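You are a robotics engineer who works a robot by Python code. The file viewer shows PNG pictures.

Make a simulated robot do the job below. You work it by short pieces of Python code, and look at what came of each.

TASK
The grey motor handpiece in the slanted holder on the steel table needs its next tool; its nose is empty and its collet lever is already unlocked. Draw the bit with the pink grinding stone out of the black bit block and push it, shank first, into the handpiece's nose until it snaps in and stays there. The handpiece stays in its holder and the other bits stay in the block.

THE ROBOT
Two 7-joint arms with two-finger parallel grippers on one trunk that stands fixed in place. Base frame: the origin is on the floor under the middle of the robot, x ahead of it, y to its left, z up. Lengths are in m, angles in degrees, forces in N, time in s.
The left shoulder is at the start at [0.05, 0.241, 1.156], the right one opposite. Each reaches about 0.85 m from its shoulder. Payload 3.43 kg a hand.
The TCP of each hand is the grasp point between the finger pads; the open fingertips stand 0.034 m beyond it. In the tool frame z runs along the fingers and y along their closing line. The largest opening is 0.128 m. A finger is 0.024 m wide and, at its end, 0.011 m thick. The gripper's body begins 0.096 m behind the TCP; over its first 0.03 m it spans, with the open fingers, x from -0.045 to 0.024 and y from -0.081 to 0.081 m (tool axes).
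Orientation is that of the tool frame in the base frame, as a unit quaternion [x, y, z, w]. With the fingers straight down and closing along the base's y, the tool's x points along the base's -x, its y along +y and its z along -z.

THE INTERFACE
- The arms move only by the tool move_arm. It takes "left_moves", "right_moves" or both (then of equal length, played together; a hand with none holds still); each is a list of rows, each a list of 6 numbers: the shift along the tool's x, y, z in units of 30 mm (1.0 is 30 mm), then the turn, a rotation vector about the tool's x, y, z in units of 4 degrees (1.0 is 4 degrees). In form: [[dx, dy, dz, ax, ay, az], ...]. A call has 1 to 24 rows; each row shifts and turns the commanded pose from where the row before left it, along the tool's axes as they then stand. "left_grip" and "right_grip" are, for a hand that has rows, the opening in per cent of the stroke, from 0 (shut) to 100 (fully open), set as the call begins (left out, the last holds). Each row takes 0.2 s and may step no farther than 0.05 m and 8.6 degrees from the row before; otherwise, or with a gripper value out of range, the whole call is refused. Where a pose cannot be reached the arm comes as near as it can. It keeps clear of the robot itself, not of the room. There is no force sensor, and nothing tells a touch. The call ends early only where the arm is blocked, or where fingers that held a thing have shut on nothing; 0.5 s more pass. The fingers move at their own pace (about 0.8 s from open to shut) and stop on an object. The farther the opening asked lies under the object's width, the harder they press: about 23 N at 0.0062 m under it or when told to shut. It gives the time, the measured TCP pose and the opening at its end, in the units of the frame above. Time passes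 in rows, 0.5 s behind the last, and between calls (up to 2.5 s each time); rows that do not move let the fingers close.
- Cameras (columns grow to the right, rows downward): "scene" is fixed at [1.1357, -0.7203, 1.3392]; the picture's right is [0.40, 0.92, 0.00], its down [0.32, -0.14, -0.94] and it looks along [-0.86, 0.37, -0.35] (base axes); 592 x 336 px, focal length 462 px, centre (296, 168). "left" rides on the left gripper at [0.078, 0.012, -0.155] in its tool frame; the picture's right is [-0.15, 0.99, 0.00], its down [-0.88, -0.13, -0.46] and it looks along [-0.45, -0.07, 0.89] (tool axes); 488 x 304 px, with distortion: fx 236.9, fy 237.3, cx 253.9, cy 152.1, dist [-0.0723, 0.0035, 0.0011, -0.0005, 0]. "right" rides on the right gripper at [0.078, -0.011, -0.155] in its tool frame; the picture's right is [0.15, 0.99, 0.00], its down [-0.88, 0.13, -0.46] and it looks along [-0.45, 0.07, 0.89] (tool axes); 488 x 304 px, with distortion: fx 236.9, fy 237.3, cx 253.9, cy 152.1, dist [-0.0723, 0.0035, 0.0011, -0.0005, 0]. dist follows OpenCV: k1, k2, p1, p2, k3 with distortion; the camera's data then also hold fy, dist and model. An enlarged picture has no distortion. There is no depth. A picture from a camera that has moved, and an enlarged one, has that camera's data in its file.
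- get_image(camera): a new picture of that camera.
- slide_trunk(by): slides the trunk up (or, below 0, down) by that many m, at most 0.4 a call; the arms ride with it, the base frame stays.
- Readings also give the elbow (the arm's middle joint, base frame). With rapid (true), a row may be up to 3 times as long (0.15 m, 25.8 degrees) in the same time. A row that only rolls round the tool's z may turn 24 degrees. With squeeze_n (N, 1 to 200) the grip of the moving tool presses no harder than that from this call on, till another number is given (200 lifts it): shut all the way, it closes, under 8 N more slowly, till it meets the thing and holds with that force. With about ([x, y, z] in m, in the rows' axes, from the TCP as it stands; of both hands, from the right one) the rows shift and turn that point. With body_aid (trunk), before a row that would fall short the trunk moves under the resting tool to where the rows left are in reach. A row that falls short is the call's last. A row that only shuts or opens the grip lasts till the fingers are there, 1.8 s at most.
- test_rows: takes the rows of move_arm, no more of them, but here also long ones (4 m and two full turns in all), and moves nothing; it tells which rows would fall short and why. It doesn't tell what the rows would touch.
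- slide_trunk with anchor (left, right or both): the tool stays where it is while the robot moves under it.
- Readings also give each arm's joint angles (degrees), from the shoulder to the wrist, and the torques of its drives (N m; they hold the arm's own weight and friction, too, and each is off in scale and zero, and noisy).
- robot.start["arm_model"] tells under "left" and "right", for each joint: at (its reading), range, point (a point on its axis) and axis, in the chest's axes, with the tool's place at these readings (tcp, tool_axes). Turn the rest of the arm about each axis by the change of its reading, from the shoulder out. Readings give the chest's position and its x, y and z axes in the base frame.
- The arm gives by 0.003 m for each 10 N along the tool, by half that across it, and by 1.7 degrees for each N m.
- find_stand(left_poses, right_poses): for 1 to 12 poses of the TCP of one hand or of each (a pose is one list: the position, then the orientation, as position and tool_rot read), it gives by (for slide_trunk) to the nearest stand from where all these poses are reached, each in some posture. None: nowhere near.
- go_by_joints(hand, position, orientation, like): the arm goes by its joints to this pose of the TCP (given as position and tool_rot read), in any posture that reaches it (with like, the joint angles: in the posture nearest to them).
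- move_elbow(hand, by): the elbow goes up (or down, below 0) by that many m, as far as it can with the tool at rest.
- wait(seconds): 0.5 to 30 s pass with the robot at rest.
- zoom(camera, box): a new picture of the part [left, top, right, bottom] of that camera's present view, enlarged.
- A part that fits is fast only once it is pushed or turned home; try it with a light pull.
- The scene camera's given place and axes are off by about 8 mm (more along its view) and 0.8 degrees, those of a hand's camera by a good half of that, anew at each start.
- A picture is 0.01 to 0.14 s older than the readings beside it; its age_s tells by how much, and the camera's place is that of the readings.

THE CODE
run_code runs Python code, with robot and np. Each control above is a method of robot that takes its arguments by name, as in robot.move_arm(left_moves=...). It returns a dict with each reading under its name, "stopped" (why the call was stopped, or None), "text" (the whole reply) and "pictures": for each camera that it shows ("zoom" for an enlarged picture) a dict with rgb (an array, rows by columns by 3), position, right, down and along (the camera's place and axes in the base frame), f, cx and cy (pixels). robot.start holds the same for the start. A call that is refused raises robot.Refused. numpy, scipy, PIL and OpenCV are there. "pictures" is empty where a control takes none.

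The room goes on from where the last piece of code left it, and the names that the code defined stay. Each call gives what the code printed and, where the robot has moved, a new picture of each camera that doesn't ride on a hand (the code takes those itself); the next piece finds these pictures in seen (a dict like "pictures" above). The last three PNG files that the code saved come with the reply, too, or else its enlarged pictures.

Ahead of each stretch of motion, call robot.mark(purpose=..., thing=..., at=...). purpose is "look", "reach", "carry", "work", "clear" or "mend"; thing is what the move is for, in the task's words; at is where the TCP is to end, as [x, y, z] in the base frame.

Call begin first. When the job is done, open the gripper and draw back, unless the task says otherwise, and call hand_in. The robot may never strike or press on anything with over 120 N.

Request:
begin()

```text
The code runs in /workdir/runs/start0.
time: 0.0
left_position: [0.4406, -0.0101, 1.1136]
left_tool_rot: [-0.001, 1.0, 0.001, -0.001]
left_gripper_width: 0.128
left_joint angles: [113.0, 7.3, -85.2, 76.5, 110.8, -102.3, 72.5]
left_joint torques: [13.9, 1.55, 5.26, -1.58, -0.02, 0.03, 0.04]
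left_elbow: [0.3338, 0.26, 1.2765]
right_position: [0.1696, -0.6035, 1.111]
right_tool_rot: [0.0, 1.0, 0.0, 0.0]
right_gripper_width: 0.1277
right_joint angles: [153.0, 9.7, 93.7, 99.1, 27.9, 71.7, 84.6]
right_joint torques: [6.74, -10.78, -2.41, -3.65, 0.01, 0.01, -0.02]
right_elbow: [0.1882, -0.3116, 1.424]
trunk travel left (down, up): [-0.327, 0.074]
chest position: [0.0007, -0.0005, 1.1559]
chest axes: [[1.0, 0.0, 0.0], [0.0, 1.0, 0.0], [0.0, 0.0, 1.0]]
at 0 s; pictures: scene
```

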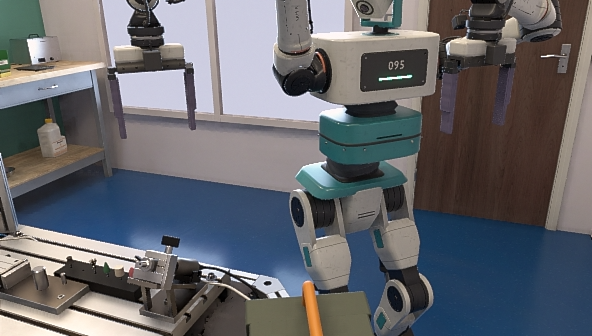

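```python
from PIL import Image
import json
def save(p,name,scale=1):
    im=Image.fromarray(p['rgb'])
    if scale!=1: im=im.resize((int(im.width*scale),int(im.height*scale)),Image.LANCZOS)
    im.save(name)
print(robot.start.keys())
print(robot.start['arm_model'])
r=robot.zoom(camera='scene',box=[40,220,240,336]); p=r['pictures']['zoom']; save(p,'a.png'); print({k:v for k,v in p.items() if k!='rgb'}, p['rgb'].shape)
for c in ['left','right']:
    r=robot.get_image(camera=c); p=r['pictures'][c]; save(p,c+'.png',2); print({k:v for k,v in p.items() if k!='rgb'})
```

```text
dict_keys(['stopped', 'text', 'time', 'left_position', 'left_tool_rot', 'left_gripper_width', 'left_joint angles', 'left_joint torques', 'left_elbow', 'right_position', 'right_tool_rot', 'right_gripper_width', 'right_joint angles', 'right_joint torques', 'right_elbow', 'trunk travel left (down, up)', 'chest position', 'chest axes', 'pictures', 'arm_model'])
{'left': {'at': [113.01, 7.33, -85.22, 76.53, 110.85, -102.28, 72.52], 'range': [[-66.0, 170.0], [-23.0, 147.0], [-147.0, 147.0], [2.0, 144.0], [-164.0, 164.0], [-115.0, 115.0], [-172.0, 172.0]], 'point': [[0.05, 0.1768, 0.0], [0.05, 0.2412, 0.0], [0.1349, 0.253, 0.0361], [0.3347, 0.261, 0.1227], [0.3804, 0.1786, 0.1501], [0.4405, -0.0114, 0.1936], [0.4405, -0.0114, 0.1386]], 'axis': [[0.0, -1.0, 0.0], [-0.3909, 0.0, 0.9204], [-0.9129, -0.1277, -0.3877], [0.3993, -0.0826, -0.9131], [-0.2948, 0.9315, -0.2132], [-0.9534, -0.3017, 0.0001], [0.0, 0.0005, 1.0]], 'slides': [False, False, False, False, False, False, False], 'tcp': [0.4405, -0.0115, -0.0424], 'tool_axes': [[-1.0, -0.0015, 0.0], [-0.0015, 1.0, -0.0005], [0.0, -0.0005, -1.0]]}, 'right': {'at': [153.0, 9.67, 93.66, 99.07, 27.86, 71.65, 84.57], 'range': [[-66.0, 170.0], [-23.0, 147.0], [-147.0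, 147.0], [2.0, 144.0], [-164.0, 164.0], [-115.0, 115.0], [-172.0, 172.0]], 'point': [[0.05, -0.1767, 0.0], [0.05, -0.2411, 0.0], [0.0916, -0.2568, 0.0817], [0.1883, -0.3129, 0.2687], [0.1885, -0.41, 0.2553], [0.1703, -0.6028, 0.1912], [0.1703, -0.6028, 0.1362]], 'axis': [[0.0, -1.0, 0.0], [0.891, 0.0, -0.454], [0.4475, -0.168, 0.8784], [0.8941, 0.0629, -0.4435], [-0.0895, -0.945, -0.3145], [0.9955, -0.0944, 0.0001], [0.0001, -0.0003, -1.0]], 'slides': [False, False, False, False, False, False, False], 'tcp': [0.1703, -0.6029, -0.0448], 'tool_axes': [[-1.0, -0.0003, -0.0001], [-0.0003, 1.0, -0.0003], [0.0001, -0.0003, -1.0]]}}
{'position': array([ 1.1357, -0.7203,  1.3392]), 'right': array([0.3975, 0.9176, 0.    ]), 'down': array([ 0.318 , -0.1378, -0.938 ]), 'along': array([-0.8607,  0.3729, -0.3465]), 'f': 1337.0, 'cx': 747.9, 'cy': -150.6, 'age_s': 0.035} (336, 592, 3)
{'position': array([3.631e-01, 1.000e-04, 1.269e+00]), 'right': array([ 1.447e-01,  9.894e-01, -1.000e-04]), 'down': array([ 0.881 , -0.1288,  0.4552]), 'along': array([ 0.4504, -0.0659, -0.8904]), 'f': 236.9, 'cx': 253.9, 'cy': 152.1, 'fy': 237.3, 'dist': array([-0.0723,  0.0035,  0.0011, -0.0005,  0.    ]), 'model': 'radial', 'age_s': 0.021}
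{'position': array([ 0.0912, -0.614 ,  1.2668]), 'right': array([-0.1455,  0.9894, -0.0018]), 'down': array([0.8807, 0.1303, 0.4555]), 'along': array([ 0.4509,  0.0646, -0.8902]), 'f': 236.9, 'cx': 253.9, 'cy': 152.1, 'fy': 237.3, 'dist': array([-0.0723,  0.0035,  0.0011, -0.0005,  0.    ]), 'model': 'radial', 'age_s': 0.044}
at 0 s; pictures: a.png, left.png, right.png
```

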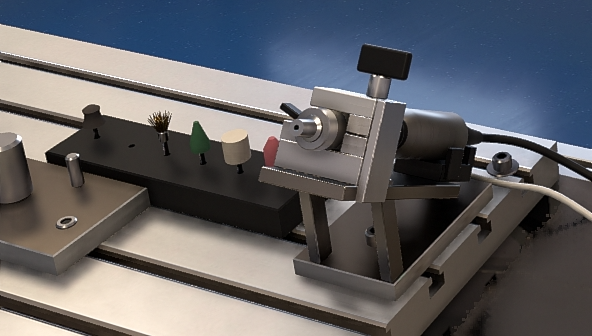

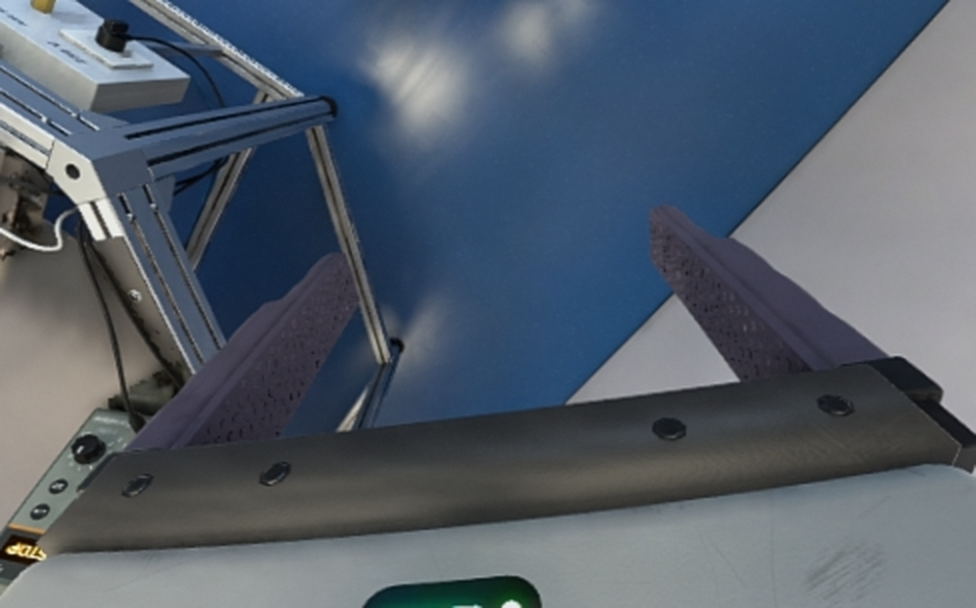

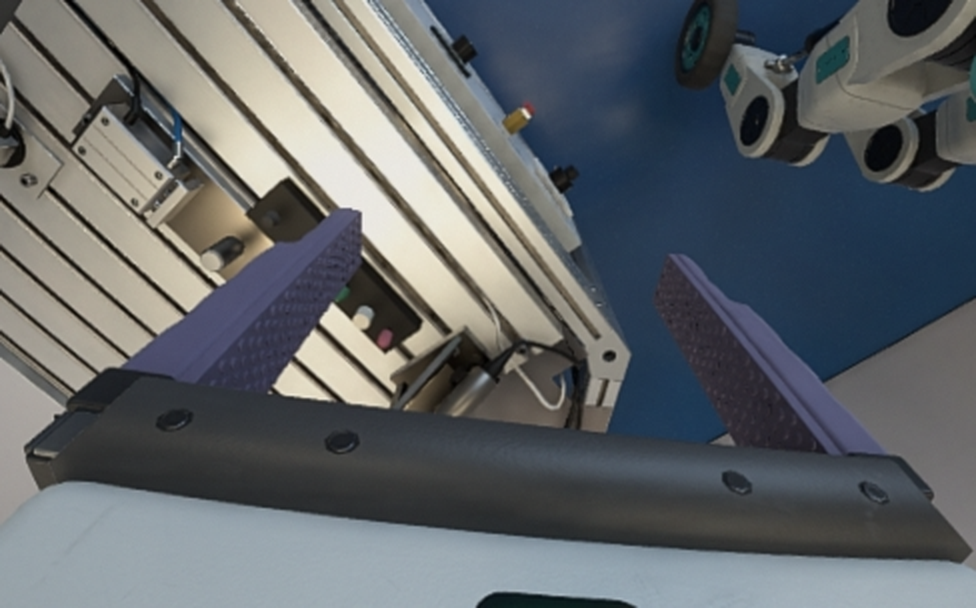

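```python
import cv2
from scipy.spatial.transform import Rotation as R
P={}
def zoom(cam,box,name,scale=2):
    r=robot.zoom(camera=cam,box=box); p=r['pictures']['zoom']; P[name]=p; save(p,name+'.png',scale); print(name,{k:v for k,v in p.items() if k!='rgb'}, p['rgb'].shape); return p
zoom('scene',[120,230,220,287],'s1')
zoom('scene',[55,240,155,297],'s2')
zoom('right',[140,120,300,220],'r1')
```

```text
s1 {'position': array([ 1.1357, -0.7203,  1.3392]), 'right': array([0.3975, 0.9176, 0.    ]), 'down': array([ 0.318 , -0.1378, -0.938 ]), 'along': array([-0.8607,  0.3729, -0.3465]), 'f': 2720.9, 'cx': 1038.7, 'cy': -365.5, 'age_s': 0.035} (336, 592, 3)
s2 {'position': array([ 1.1357, -0.7203,  1.3392]), 'right': array([0.3975, 0.9176, 0.    ]), 'down': array([ 0.318 , -0.1378, -0.938 ]), 'along': array([-0.8607,  0.3729, -0.3465]), 'f': 2720.9, 'cx': 1421.9, 'cy': -424.4, 'age_s': 0.035} (336, 592, 3)
r1 {'position': array([ 0.0912, -0.614 ,  1.2668]), 'right': array([-0.1455,  0.9894, -0.0018]), 'down': array([0.8807, 0.1303, 0.4555]), 'along': array([ 0.4509,  0.0646, -0.8902]), 'f': 709.3, 'cx': 348.6, 'cy': 99.3, 'age_s': 0.044} (308, 488, 3)
at 0 s; pictures: s1.png, s2.png, r1.png
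```

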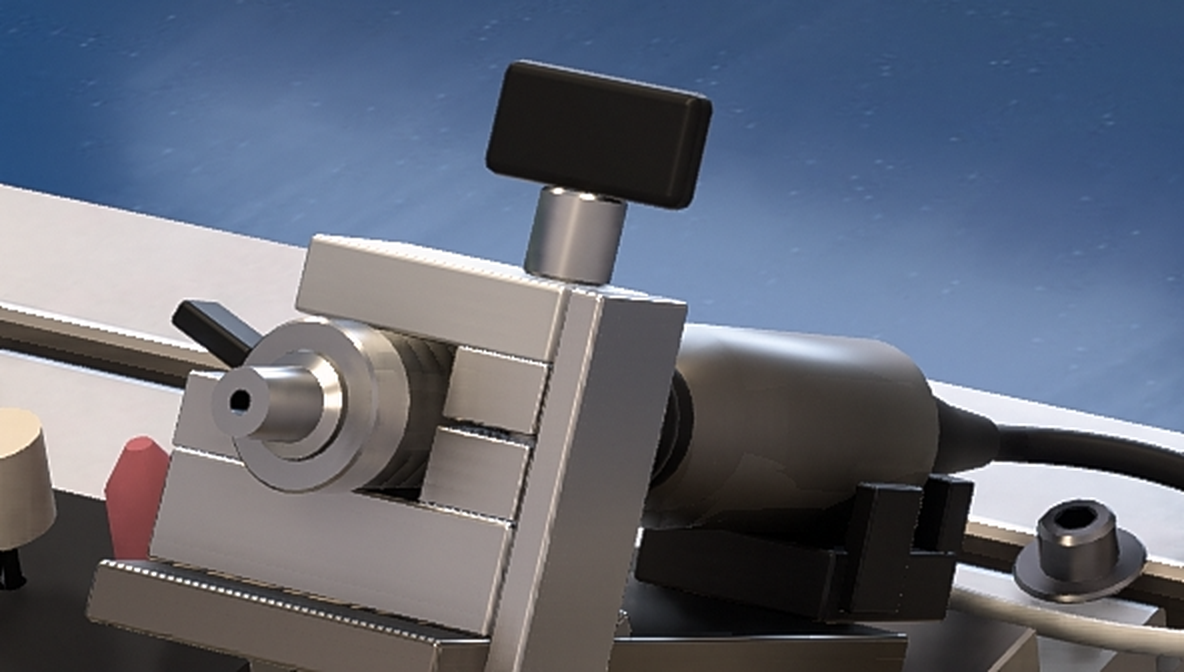

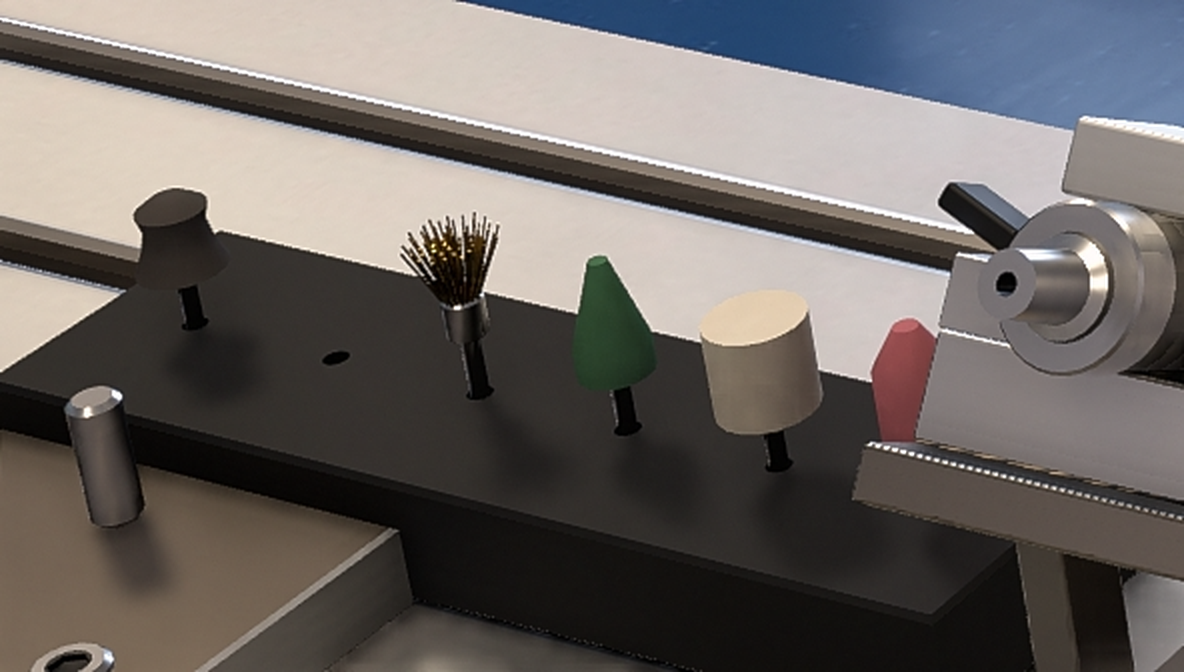

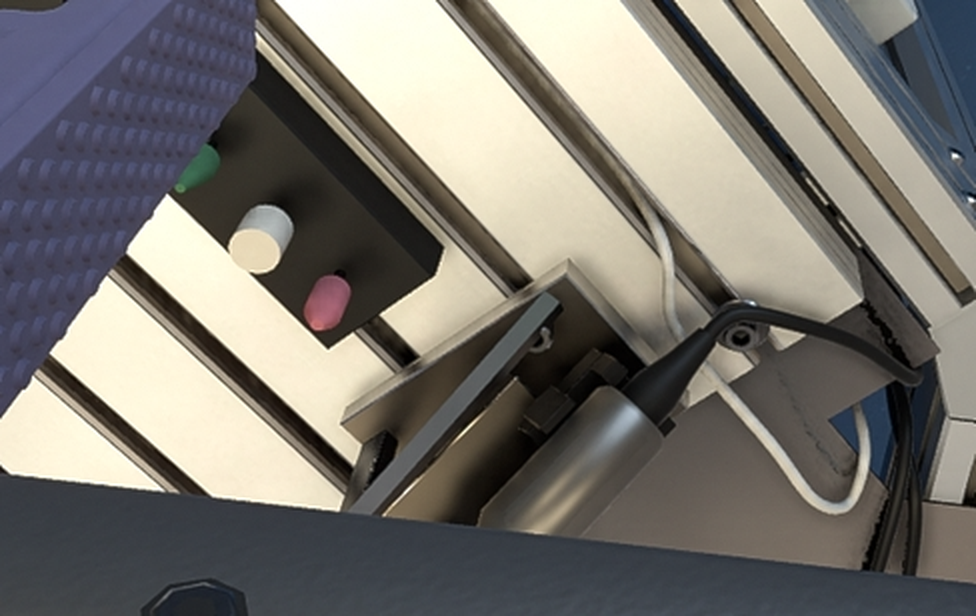

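```python
def ray(p,u,v,s=1):
    # u,v in saved image with scale s
    u=(u+0.5)/s-0.5; v=(v+0.5)/s-0.5
    if 'dist' in p:
        K=np.array([[p['f'],0,p['cx']],[0,p['fy'],p['cy']],[0,0,1]])
        x,y=cv2.undistortPoints(np.array([[[u,v]]],float),K,np.array(p['dist']))[0,0]
    else:
        x=(u-p['cx'])/p['f']; y=(v-p['cy'])/p['f']
    d=x*np.array(p['right'])+y*np.array(p['down'])+np.array(p['along'])
    return np.array(p['position']),d/np.linalg.norm(d)
def tri(*rays):
    A=np.zeros((3,3));b=np.zeros(3)
    for o,d in rays:
        M=np.eye(3)-np.outer(d,d);A+=M;b+=M@o
    x=np.linalg.solve(A,b)
    return x,[round(float(np.linalg.norm(np.cross(x-o,d))),5) for o,d in rays]
def proj(p,X,s=1):
    d=np.array(X)-np.array(p['position']); z=d@p['along']; x=d@p['right']/z; y=d@p['down']/z
    if 'dist' in p:
        k1,k2,p1,p2,k3=p['dist']; r2=x*x+y*y; k=1+k1*r2+k2*r2*r2
        x,y=x*k+2*p1*x*y+p2*(r2+2*x*x), y*k+p1*(r2+2*y*y)+2*p2*x*y
        u,v=x*p['f']+p['cx'],y*p['fy']+p['cy']
    else: u,v=x*p['f']+p['cx'],y*p['f']+p['cy']
    return np.array([(u+0.5)*s-0.5,(v+0.5)*s-0.5])
def atz(r,z): o,d=r; return o+d*(z-o[2])/d[2]
np.set_printoptions(precision=4,suppress=True)
print('pink',tri(ray(P['s1'],139,441,2),ray(P['r1'],317,325,2)))
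print('white',tri(ray(P['s2'],755,316,2),ray(P['r1'],254,251,2)))
print('green',tri(ray(P['s2'],597,260,2),ray(P['r1'],180,188,2)))
print('bolt',tri(ray(P['s1'],1076,516,2),ray(P['r1'],741,337,2)))
print('tail',tri(ray(P['s1'],997,442,2),ray(P['r1'],706,337,2)))
print('blockcorner',tri(ray(P['s2'],933,616,2),ray(P['r1'],329,348,2)))
print(ray(P['s1'],239,401,2))
zoom('scene',[100,220,296,336],'s3')
zoom('scene',[0,200,230,336],'s4')
zoom('left',[0,50,130,150],'l1')
```

```text
pink (array([ 0.3513, -0.7037,  0.8779]), [0.00295, 0.00295])
white (array([ 0.3302, -0.7253,  0.8722]), [0.00267, 0.00267])
green (array([ 0.3091, -0.7471,  0.8755]), [0.00267, 0.00267])
bolt (array([ 0.3621, -0.5623,  0.8352]), [0.00311, 0.00311])
tail (array([ 0.3559, -0.5746,  0.8483]), [0.00166, 0.00166])
blockcorner (array([ 0.3821, -0.7064,  0.8453]), [0.00279, 0.00279])
(array([ 1.1357, -0.7203,  1.3392]), array([-0.8635,  0.0318, -0.5034]))
s3 {'position': array([ 1.1357, -0.7203,  1.3392]), 'right': array([0.3975, 0.9176, 0.    ]), 'down': array([ 0.318 , -0.1378, -0.938 ]), 'along': array([-0.8607,  0.3729, -0.3465]), 'f': 1337.0, 'cx': 579.9, 'cy': -150.6, 'age_s': 0.035} (336, 592, 3)
s4 {'position': array([ 1.1357, -0.7203,  1.3392]), 'right': array([0.3975, 0.9176, 0.    ]), 'down': array([ 0.318 , -0.1378, -0.938 ]), 'along': array([-0.8607,  0.3729, -0.3465]), 'f': 1140.4, 'cx': 731.3, 'cy': -79.1, 'age_s': 0.035} (336, 592, 3)
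l1 {'position': array([0.3631, 0.0001, 1.269 ]), 'right': array([ 0.1447,  0.9894, -0.0001]), 'down': array([ 0.881 , -0.1288,  0.4552]), 'along': array([ 0.4504, -0.0659, -0.8904]), 'f': 645.8, 'cx': 804.9, 'cy': 314.2, 'age_s': 0.021} (308, 488, 3)
at 0 s; pictures: s3.png, s4.png, l1.png
```

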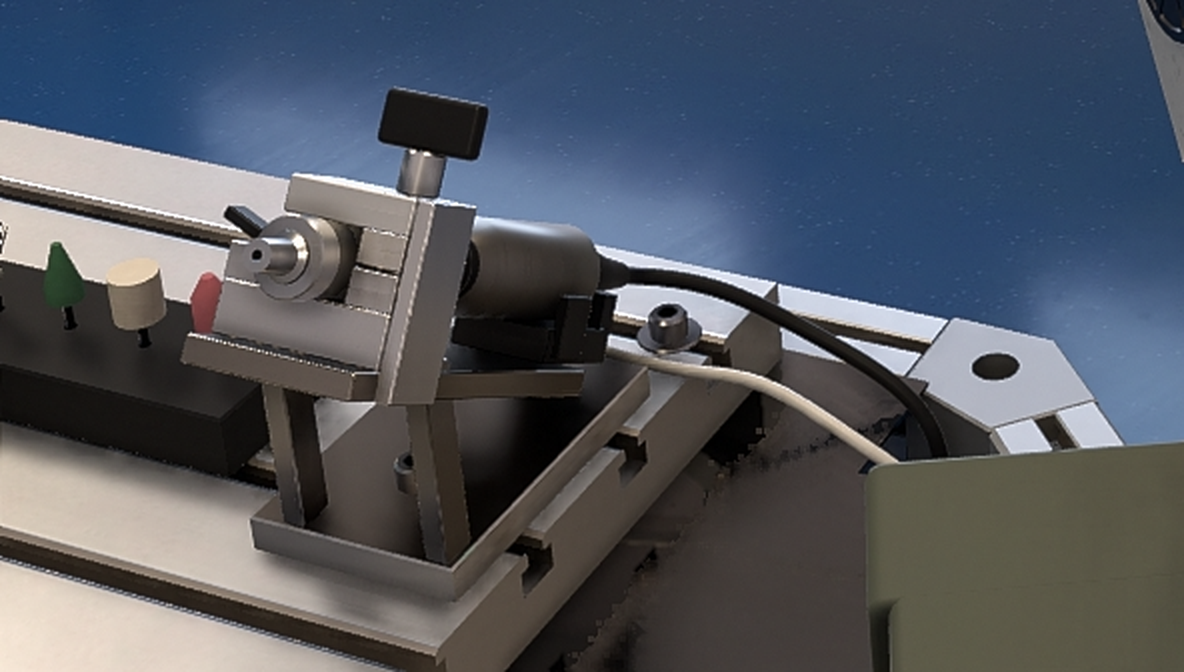

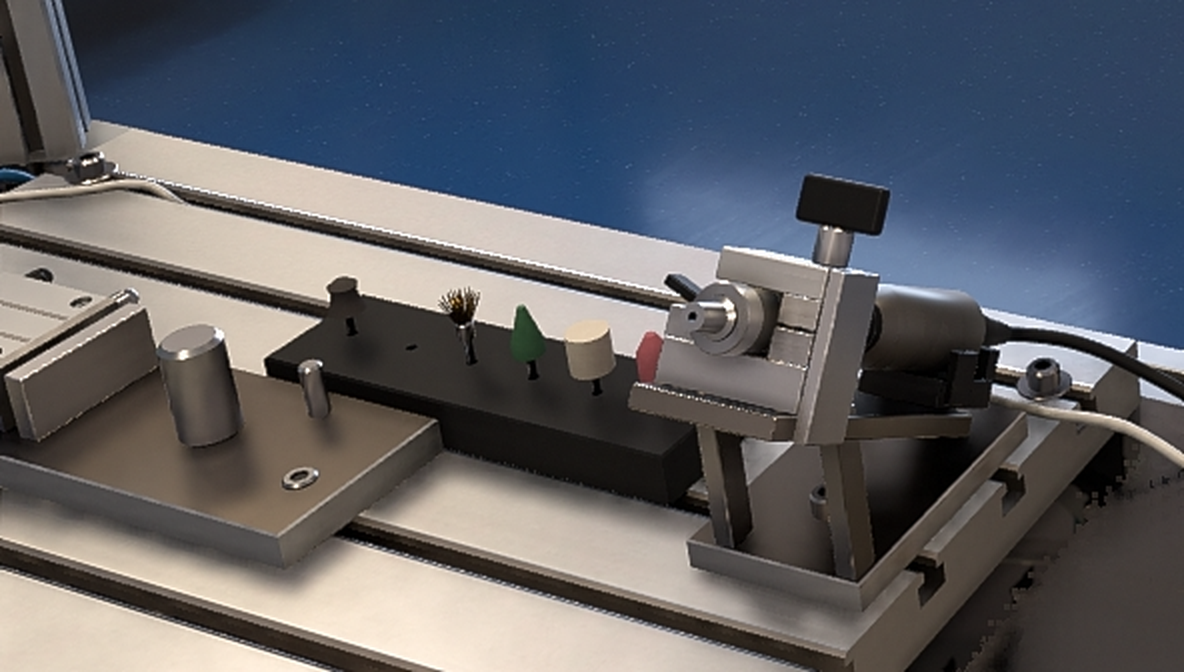

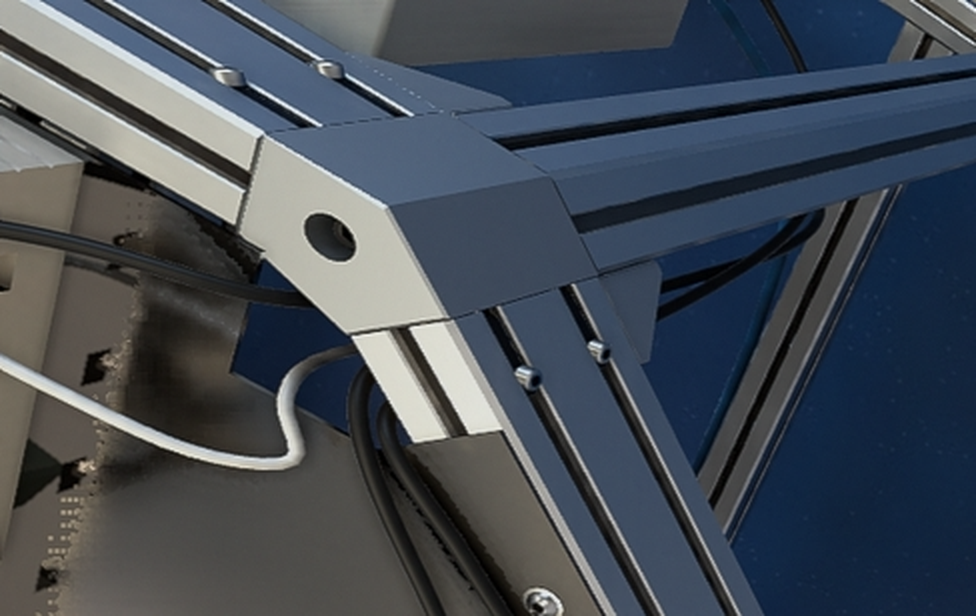

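```python
print('basecorner',tri(ray(P['s3'],251,517,2),ray(P['r1'],343,423,2)))
for z in [0.828]:
    for n,u,v in [('s3',251,517),('s3',455,570),('s3',648,368),('r1',343,423),('r1',568,272),('s3',441,648),('s3',778,285),('s4',92,120)]:
        print(n,u,v,atz(ray(P[n],u,v,2),z))
zoom('right',[170,150,230,190],'r2')
zoom('right',[190,155,270,210],'r3')
zoom('scene',[120,270,220,327],'s5')
```

```text
basecorner (array([ 0.4216, -0.7025,  0.8353]), [0.00292, 0.00292])
s3 251 517 [ 0.4104 -0.7052  0.828 ]
s3 455 570 [ 0.4598 -0.6529  0.828 ]
s3 648 368 [ 0.3815 -0.5772  0.828 ]
r1 343 423 [ 0.4272 -0.701   0.828 ]
r1 568 272 [ 0.3492 -0.6237  0.828 ]
s3 441 648 [ 0.4924 -0.6622  0.828 ]
s3 778 285 [ 0.3504 -0.5244  0.828 ]
s4 92 120 [-0.0415 -0.9372  0.828 ]
r2 {'position': array([ 0.0912, -0.614 ,  1.2668]), 'right': array([-0.1455,  0.9894, -0.0018]), 'down': array([0.8807, 0.1303, 0.4555]), 'along': array([ 0.4509,  0.0646, -0.8902]), 'f': 1811.3, 'cx': 659.4, 'cy': 16.3, 'age_s': 0.044} (308, 488, 3)
r3 {'position': array([ 0.0912, -0.614 ,  1.2668]), 'right': array([-0.1455,  0.9894, -0.0018]), 'down': array([0.8807, 0.1303, 0.4555]), 'along': array([ 0.4509,  0.0646, -0.8902]), 'f': 1318.7, 'cx': 378.3, 'cy': -16.3, 'age_s': 0.044} (308, 488, 3)
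s5 {'position': array([ 1.1357, -0.7203,  1.3392]), 'right': array([0.3975, 0.9176, 0.    ]), 'down': array([ 0.318 , -0.1378, -0.938 ]), 'along': array([-0.8607,  0.3729, -0.3465]), 'f': 2720.9, 'cx': 1038.7, 'cy': -601.3, 'age_s': 0.035} (336, 592, 3)
at 0 s; pictures: r2.png, r3.png, s5.png
```

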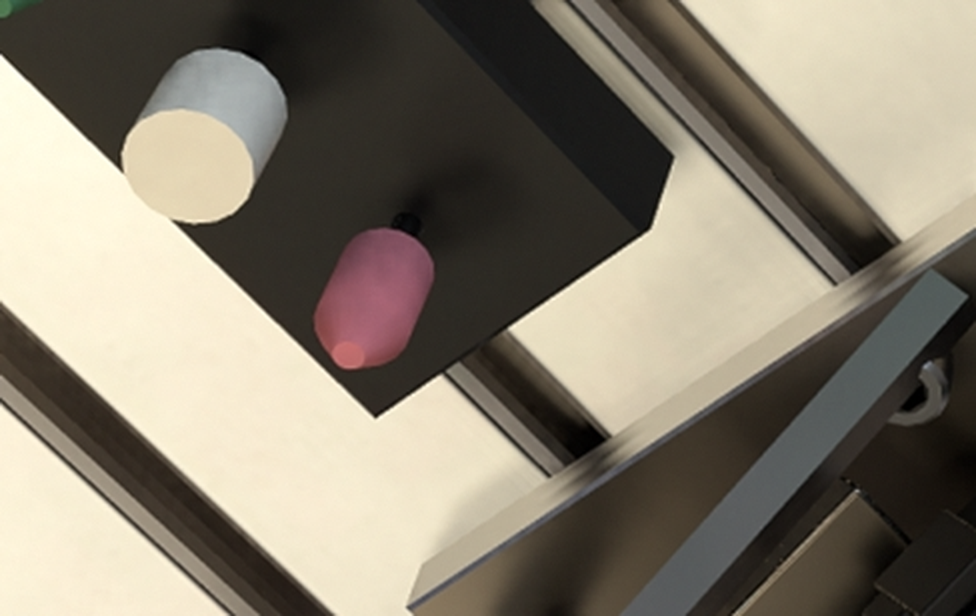

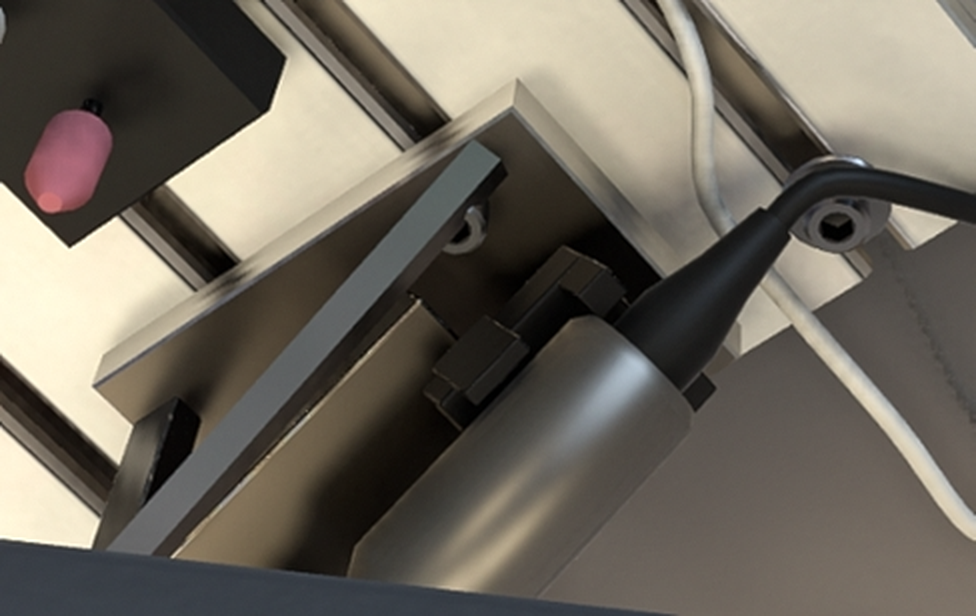

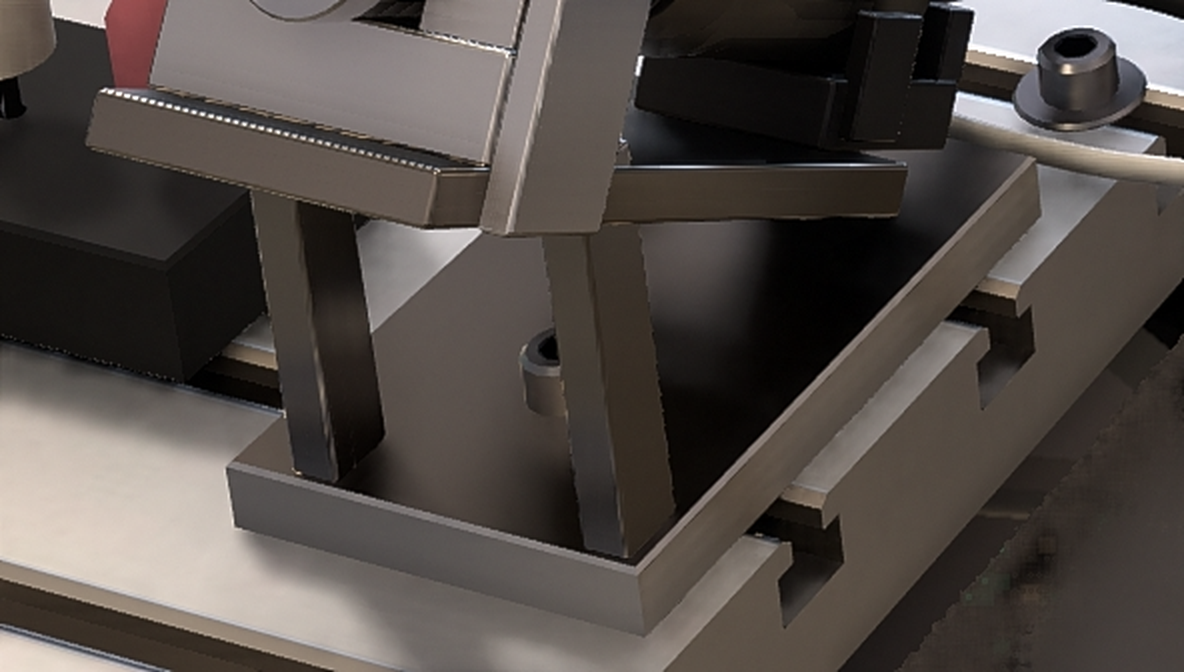

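```python
def unit(v): v=np.array(v,float); return v/np.linalg.norm(v)
def plane(p,a,b,s=2): return unit(np.cross(ray(p,*a,s)[1],ray(p,*b,s)[1]))
N=np.array([plane(P['s5'],(436,170),(905,164)),plane(P['s5'],(428,228),(900,215)),plane(P['r3'],(475,141),(105,530)),plane(P['r3'],(499,158),(155,555)),plane(P['s1'],(239,401),(997,442))])
v=np.linalg.svd(N)[2][-1]; v*=np.sign(v[2]); print(v,np.degrees(np.arctan2(v[1],v[0])),np.degrees(np.arcsin(v[2])),N@v)
tail=tri(ray(P['s1'],997,442,2),ray(P['r3'],776,222,2)); print(tail)
print(tri((tail[0],v),ray(P['s1'],239,401,2)))
print('stone dia',95/2/1811*np.dot(np.array([0.351,-0.704,0.865])-P['r2']['position'],P['r2']['along']))
up=np.array([0,0,1.])
def Rtool(az,th,flip=False):
    a=np.array([np.cos(np.radians(az)),np.sin(np.radians(az)),0]); t=np.radians(th)
    z=a*np.sin(t)-up*np.cos(t); x=a*np.cos(t)+up*np.sin(t)
    if flip: x=-x
    return R.from_matrix(np.c_[x,np.cross(z,x),z])
nose=tri((tail[0],v),ray(P['s1'],239,401,2))[0]
el=np.degrees(np.arcsin(v[2]))
for th in [0,30,45,55,60,65,70,75,80]:
  for flip in [False,True]:
    R1=Rtool(-45,th,flip); p1=np.array([0.351,-0.704,0.864])-R1.apply([0,0,0.022])
    R2=Rtool(-45,th-(90-el),flip); p2=nose+v*0.05-R2.apply([0,0,0.022])
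    o=[]
    for pp,RR in [(p1,R1),(p2,R2)]:
        r=robot.find_stand(right_poses=[list(pp)+list(RR.as_quat())]); o.append(r['text'])
    print(th,flip,o)
```

```text
[ 0.627  -0.5624  0.5391] -41.88984865330327 32.61966981806997 [ 0.0002  0.002  -0.0218  0.022  -0.0026]
(array([ 0.3554, -0.5742,  0.848 ]), [0.00191, 0.00191])
(array([ 0.4918, -0.6965,  0.9645]), [0.00061, 0.00061])
stone dia 0.012301534262838209
0 False ['by: 0.0', 'by: None']
0 True ['by: 0.0', 'by: None']
30 False ['by: 0.0', 'by: None']
30 True ['by: 0.0', 'by: None']
45 False ['by: 0.0', 'by: None']
45 True ['by: 0.0', 'by: None']
55 False ['by: 0.0', 'by: None']
55 True ['by: 0.0', 'by: None']
60 False ['by: 0.0', 'by: None']
60 True ['by: 0.0', 'by: None']
65 False ['by: 0.0', 'by: None']
65 True ['by: 0.0', 'by: None']
70 False ['by: 0.0', 'by: None']
70 True ['by: 0.0', 'by: None']
75 False ['by: 0.0', 'by: None']
75 True ['by: 0.0', 'by: None']
80 False ['by: 0.0', 'by: None']
80 True ['by: 0.0', 'by: None']
at 0 s; pictures: scene
```

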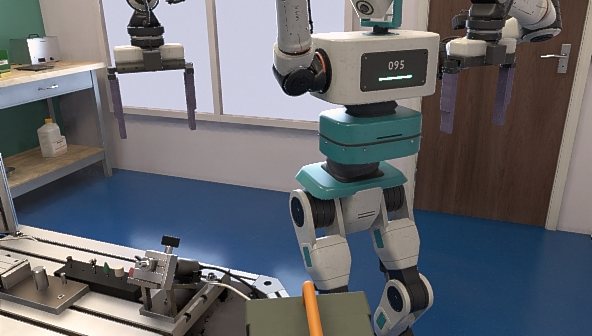

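```python
from scipy.optimize import least_squares
AM=robot.start['arm_model']
def fk(q,hand='right',chest=np.array([0.0007,-0.0005,1.1559]),full=False):
    m=AM[hand]; Rr=np.eye(3); t=np.zeros(3); pts=[]
    for i in range(7):
        pt=np.array(m['point'][i]); pts.append(Rr@pt+t+chest)
        Ri=R.from_rotvec(unit(m['axis'][i])*np.radians(q[i]-m['at'][i])).as_matrix()
        t=t+Rr@(pt-Ri@pt); Rr=Rr@Ri
    p=Rr@np.array(m['tcp'])+t+chest; Rt=R.from_matrix(Rr@np.array(m['tool_axes']).T)
    return (p,Rt,pts) if full else (p,Rt)
def ik(p,Rt,q0,hand='right',cz=1.1559,w=1e-4):
    rg=np.array(AM[hand]['range']); ch=np.array([0.0007,-0.0005,cz]); q0=np.clip(q0,rg[:,0]+1,rg[:,1]-1)
    def f(q):
        a,b=fk(q,hand,ch); return np.r_[a-p,0.2*(b*Rt.inv()).as_rotvec(),w*np.radians(q-q0)]
    s=least_squares(f,q0,bounds=(rg[:,0],rg[:,1]),max_nfev=60); return s.x,np.linalg.norm(s.fun[:6])
q0=np.array(robot.start['right_joint angles'])
print(fk(q0)[0])
cur_p=np.array(robot.start['right_position']); cur_R=R.from_quat(robot.start['right_tool_rot'])
def row(p0,R0,p1,R1):
    return list(R0.inv().apply(p1-p0)/0.03)+list(np.degrees((R0.inv()*R1).as_rotvec())/4)
for th in [70,80,90,100]:
  for flip in [False,True]:
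    R2=Rtool(-45,th-(90-el),flip); p2=nose+v*0.05-R2.apply([0,0,0.022])
    print(th,flip,p2,ik(p2,R2,q0), np.linalg.norm(p2-R2.apply([0,0,0.236])-[0.05,-0.241,1.156]))
    print(robot.find_stand(right_poses=[list(p2)+list(R2.as_quat())])['text'])
    print(robot.test_rows(right_moves=[row(cur_p,cur_R,p2,R2)])['text'])
```

```text
[ 0.1712 -0.603   1.1107]
70 False [ 0.5198 -0.7212  1.0129] (array([102.4232,  41.5179, 102.3951,   7.5352,  69.388 ,  81.9587,
        -4.292 ]), np.float64(0.009193173772693426)) 0.6263102570524224
by: None
right hand would fall short: row 1 (row 1: the arm is stretched; short by 0.021 m and 7.0 degrees; no clear posture reaches the last pose from here; it does with the tool turned by [-11.0, -11.0, 0.0] degrees about the base axes; with body_aid the robot looks for a place from which the rows are in reach)
70 True [ 0.5198 -0.7212  1.0129] (array([100.2945,  38.577 ,  83.863 ,  13.5642,  89.8751,  83.124 ,
       172.    ]), np.float64(0.009833269473497932)) 0.6263102570524224
by: None
right hand would fall short: row 1 (row 1: joint 7 at its end (1 is at the shoulder); short by 0.02 m and 3.0 degrees; no clear posture reaches the last pose from here; it does with the tool turned by [-11.0, -11.0, 0.0] degrees about the base axes; with body_aid the robot looks for a place from which the rows are in reach)
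80 False [ 0.5172 -0.7186  1.0118] (array([109.9255,  25.2383, 108.6207,  43.658 ,  66.1282,  64.2516,
       -21.7514]), np.float64(1.460691497626752e-06)) 0.5820211316650147
by: None
every row is in reach
80 True [ 0.5172 -0.7186  1.0118] (array([113.9495,  26.7577, 116.8677,  43.6374,  55.1254,  60.7227,
       160.5116]), np.float64(2.8816061994659736e-07)) 0.5820211316650147
by: None
every row is in reach
90 False [ 0.5148 -0.7162  1.01  ] (array([112.1824,  16.533 , 109.2547,  63.7424,  78.3281,  50.4326,
       -37.0048]), np.float64(1.08544605940603e-06)) 0.5400864926524849
by: 0.0
every row is in reach
90 True [ 0.5148 -0.7162  1.01  ] (array([119.3505,  19.6129, 119.3738,  63.7304,  63.7607,  43.1286,
       146.4566]), np.float64(1.31275578812477e-07)) 0.5400864926524849
by: 0.0
every row is in reach
100 False [ 0.5126 -0.714   1.0077] (array([112.5049,  11.2473, 110.951 ,  77.2395,  97.5582,  40.919 ,
       -55.8754]), np.float64(1.0402929152928858e-06)) 0.5025223889434944
by: 0.0
every row is in reach
100 True [ 0.5126 -0.714   1.0077] (array([124.2057,  17.2441, 124.6654,  77.2319,  81.0178,  27.6803,
       124.4426]), np.float64(8.798839577648317e-08)) 0.5025223889434944
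by: 0.0
every row is in reach
at 0 s; pictures: scene
```

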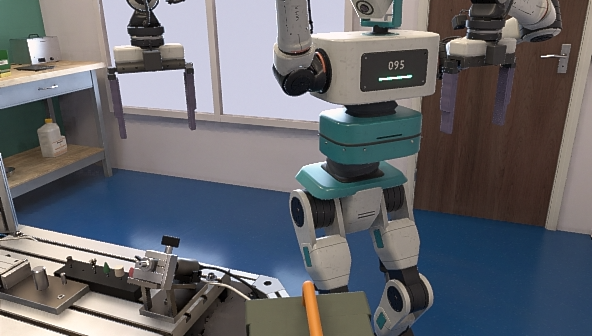

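```python
zoom('scene',[40,0,280,145],'g1')
zoom('scene',[370,0,592,145],'g2')
zoom('right',[190,0,340,110],'r4')
```

```text
g1 {'position': array([ 1.1357, -0.7203,  1.3392]), 'right': array([0.3975, 0.9176, 0.    ]), 'down': array([ 0.318 , -0.1378, -0.938 ]), 'along': array([-0.8607,  0.3729, -0.3465]), 'f': 1069.6, 'cx': 611.1, 'cy': 389.3, 'age_s': 0.035} (336, 592, 3)
g2 {'position': array([ 1.1357, -0.7203,  1.3392]), 'right': array([0.3975, 0.9176, 0.    ]), 'down': array([ 0.318 , -0.1378, -0.938 ]), 'along': array([-0.8607,  0.3729, -0.3465]), 'f': 1069.6, 'cx': -93.9, 'cy': 389.3, 'age_s': 0.035} (336, 592, 3)
r4 {'position': array([ 0.0912, -0.614 ,  1.2668]), 'right': array([-0.1455,  0.9894, -0.0018]), 'down': array([0.8807, 0.1303, 0.4555]), 'along': array([ 0.4509,  0.0646, -0.8902]), 'f': 625.3, 'cx': 212.5, 'cy': 419.4, 'age_s': 0.044} (308, 488, 3)
at 0 s; pictures: g1.png, g2.png, r4.png
```

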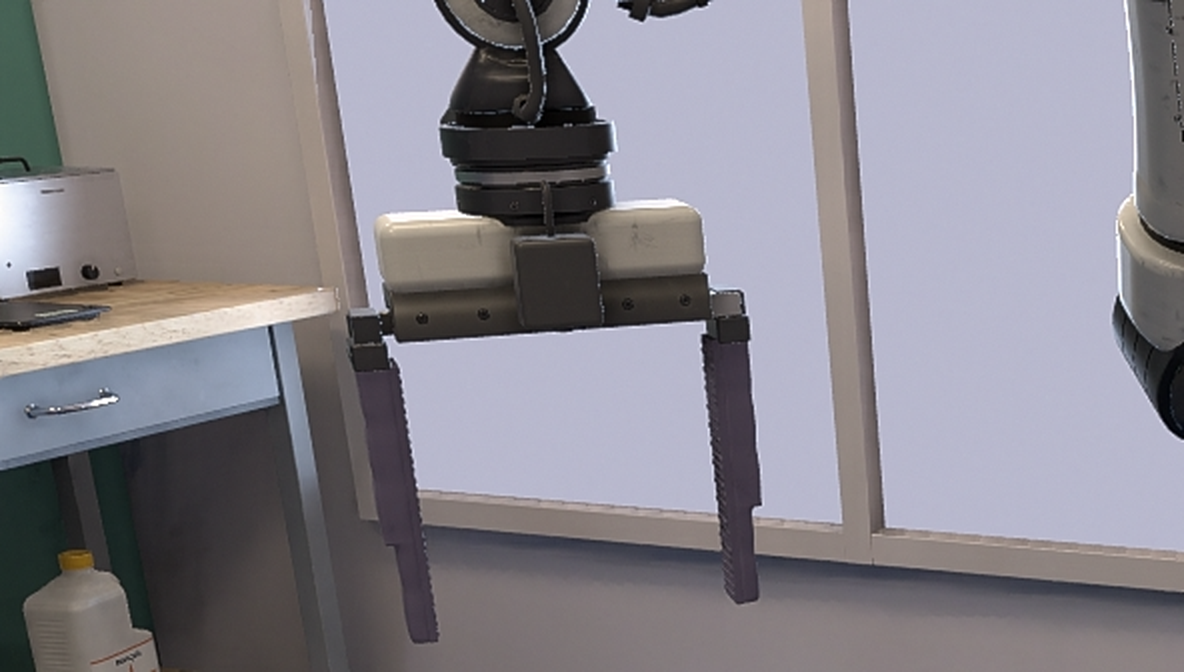

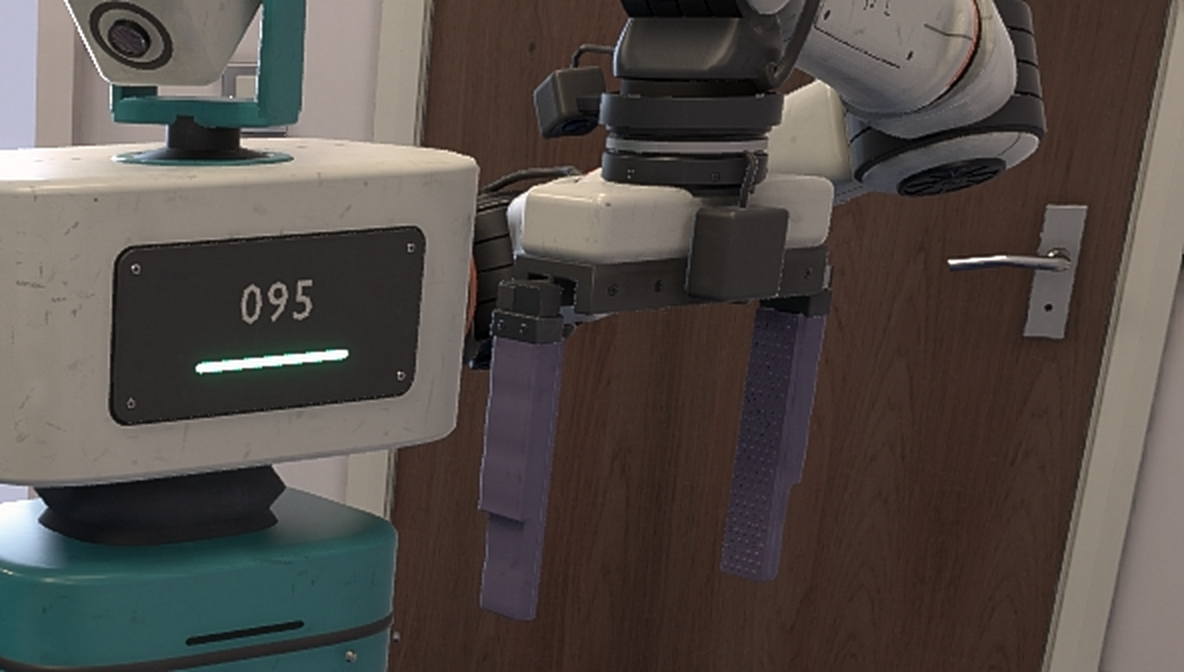

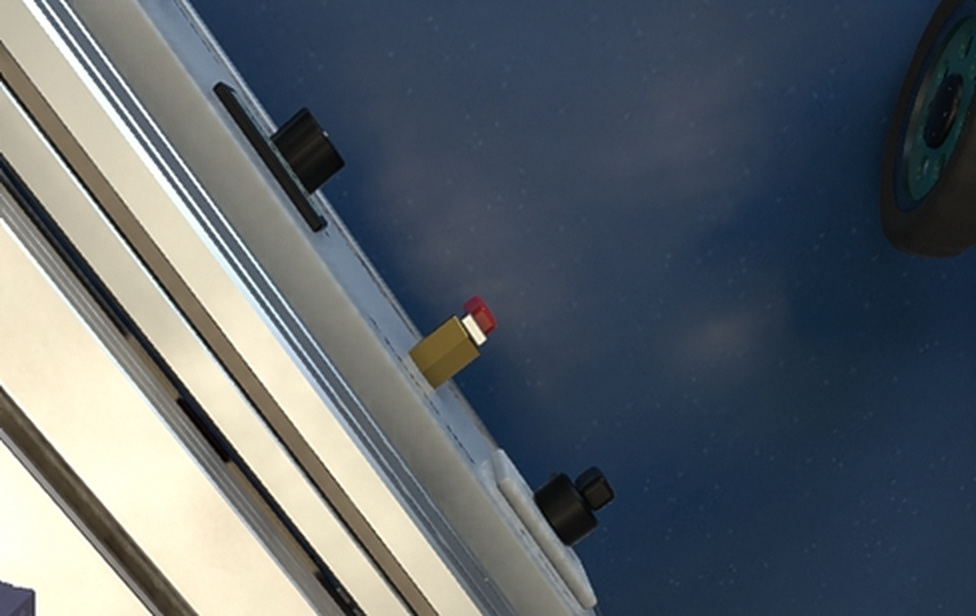

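```python
import time
def mosaic(cam,box,mag,name):
    W,H=(592,336) if cam=='scene' else (488,304)
    tw,th=W/mag,H/mag
    nx=max(1,int(np.ceil((box[2]-box[0]-tw)/(tw*0.9)))+1); ny=max(1,int(np.ceil((box[3]-box[1]-th)/(th*0.9)))+1)
    T=[]
    for y in np.linspace(box[1],max(box[1],box[3]-th),ny):
        for x in np.linspace(box[0],max(box[0],box[2]-tw),nx):
            T.append(robot.zoom(camera=cam,box=[int(x),int(y),min(W,int(x+tw+0.5)),min(H,int(y+th+0.5))])['pictures']['zoom'])
    f=(462 if cam=='scene' else 237)*mag
    x0=min(-t['cx']/t['f'] for t in T);x1=max((t['rgb'].shape[1]-1-t['cx'])/t['f'] for t in T)
    y0=min(-t['cy']/t['f'] for t in T);y1=max((t['rgb'].shape[0]-1-t['cy'])/t['f'] for t in T)
    w,h=int((x1-x0)*f)+1,int((y1-y0)*f)+1; cx,cy=-x0*f,-y0*f
    acc=np.zeros((h,w,3),np.float32);ws=np.zeros((h,w),np.float32)
    for t in T:
        s=f/t['f'];M=np.array([[s,0,cx-s*t['cx']],[0,s,cy-s*t['cy']]])
        hh,ww=t['rgb'].shape[:2]
        wt=np.minimum.outer(np.minimum(np.arange(hh),np.arange(hh)[::-1]),np.minimum(np.arange(ww),np.arange(ww)[::-1])).clip(0,15).astype(np.float32)
        wv=cv2.warpAffine(wt,M,(w,h)); acc+=cv2.warpAffine(t['rgb'].astype(np.float32),M,(w,h),flags=cv2.INTER_CUBIC,borderMode=cv2.BORDER_REPLICATE)*wv[...,None]; ws+=wv
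    p={k:T[0][k] for k in ['position','right','down','along']}; p.update(f=f,cx=cx,cy=cy,rgb=(acc/np.maximum(ws,1e-6)[...,None]).clip(0,255).astype(np.uint8),cam=cam)
    P[name]=p; print(name,len(T),p['rgb'].shape); return p
t=time.time(); mosaic('right',[0,0,330,220],4,'A'); print(time.time()-t)
mosaic('scene',[0,215,300,336],6,'S'); print(time.time()-t)
save(P['A'],'A.png'); save(P['S'],'S.png')
from scipy.spatial.transform import Slerp
G=np.array([0.351,-0.704,0.866]); Rg=Rtool(-44.5,80)
pre=G-Rg.apply([0,0,0.02+0.055])+up*0.03
def seg(p0,R0,p1,R1,n,ease=True):
    s=np.arange(1,n+1)/n
    if ease: s=0.6*s+0.4*(3*s*s-2*s**3)
    rv=(R0.inv()*R1).as_rotvec()
    return [(p0+(p1-p0)*k,R0*R.from_rotvec(rv*k)) for k in s]
def rows(p0,R0,poses):
    o=[]
    for p1,R1 in poses: o.append([float(x) for x in row(p0,R0,p1,R1)]); p0,R0=p1,R1
    return o
print(np.degrees((cur_R.inv()*Rg).magnitude()))
path=seg(cur_p,cur_R,pre,Rg,22)
print(robot.test_rows(right_moves=rows(cur_p,cur_R,path+[(G-Rg.apply([0,0,0.02]),Rg)]))['text'])
q=q0
for p,Rr in path[1::2]:
    q,e=ik(p,Rr,q); print(p,Rr.apply([0,0,1]),q.round(0),fk(q,full=True)[2][3])
```

```text
A 12 (1025, 1498, 3)
7.88985538482666
S 12 (727, 1805, 3)
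15.395870685577393
146.27670379197016
every row is in reach
[ 0.1778 -0.6066  1.0981] [-0.0352 -0.1034 -0.994 ] [152.   6.  97. 104.  28.  63.  80.] [ 0.197  -0.2961  1.4244]
[ 0.1881 -0.6105  1.0819] [-0.0606 -0.2359 -0.9699] [151.   3. 101. 110.  28.  51.  74.] [ 0.2041 -0.2762  1.4238]
[ 0.2001 -0.615   1.0632] [-0.0629 -0.3865 -0.9201] [150.  -0. 106. 118.  29.  36.  67.] [ 0.2088 -0.2591  1.4227]
[ 0.2132 -0.62    1.0427] [-0.0319 -0.5387 -0.8419] [151.  -1. 113. 125.  28.  17.  60.] [ 0.206  -0.255   1.4246]
[ 0.2269 -0.6252  1.021 ] [ 0.0363 -0.6735 -0.7383] [152.   3. 121. 132.  23.  -5.  56.] [ 0.2027 -0.273   1.425 ]
[ 0.241  -0.6305  0.999 ] [ 0.1381 -0.7735 -0.6186] [148.   9. 126. 137.  16. -28.  55.] [ 0.2204 -0.3038  1.4085]
[ 0.2548 -0.6357  0.9774] [ 0.2624 -0.828  -0.4956] [139.  15. 129. 139.  10. -51.  53.] [ 0.2556 -0.3363  1.3693]
[ 0.2679 -0.6407  0.9568] [ 0.3942 -0.8357 -0.3824] [126.  20. 132. 137.   7. -70.  51.] [ 0.2893 -0.3633  1.3132]
[ 0.2798 -0.6452  0.9381] [ 0.5184 -0.8049 -0.2887] [114.  25. 135. 133.   5. -84.  47.] [ 0.3083 -0.3834  1.2561]
[ 0.2901 -0.6491  0.9219] [ 0.6234 -0.7506 -0.2193] [103.  26. 137. 127.   4. -93.  45.] [ 0.3207 -0.3883  1.2012]
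[ 0.2983 -0.6522  0.909 ] [ 0.7024 -0.6903 -0.1736] [ 95.  27. 138. 122.   4. -99.  42.] [ 0.3206 -0.3951  1.1647]
at 0 s; pictures: scene, A.png, S.png
```

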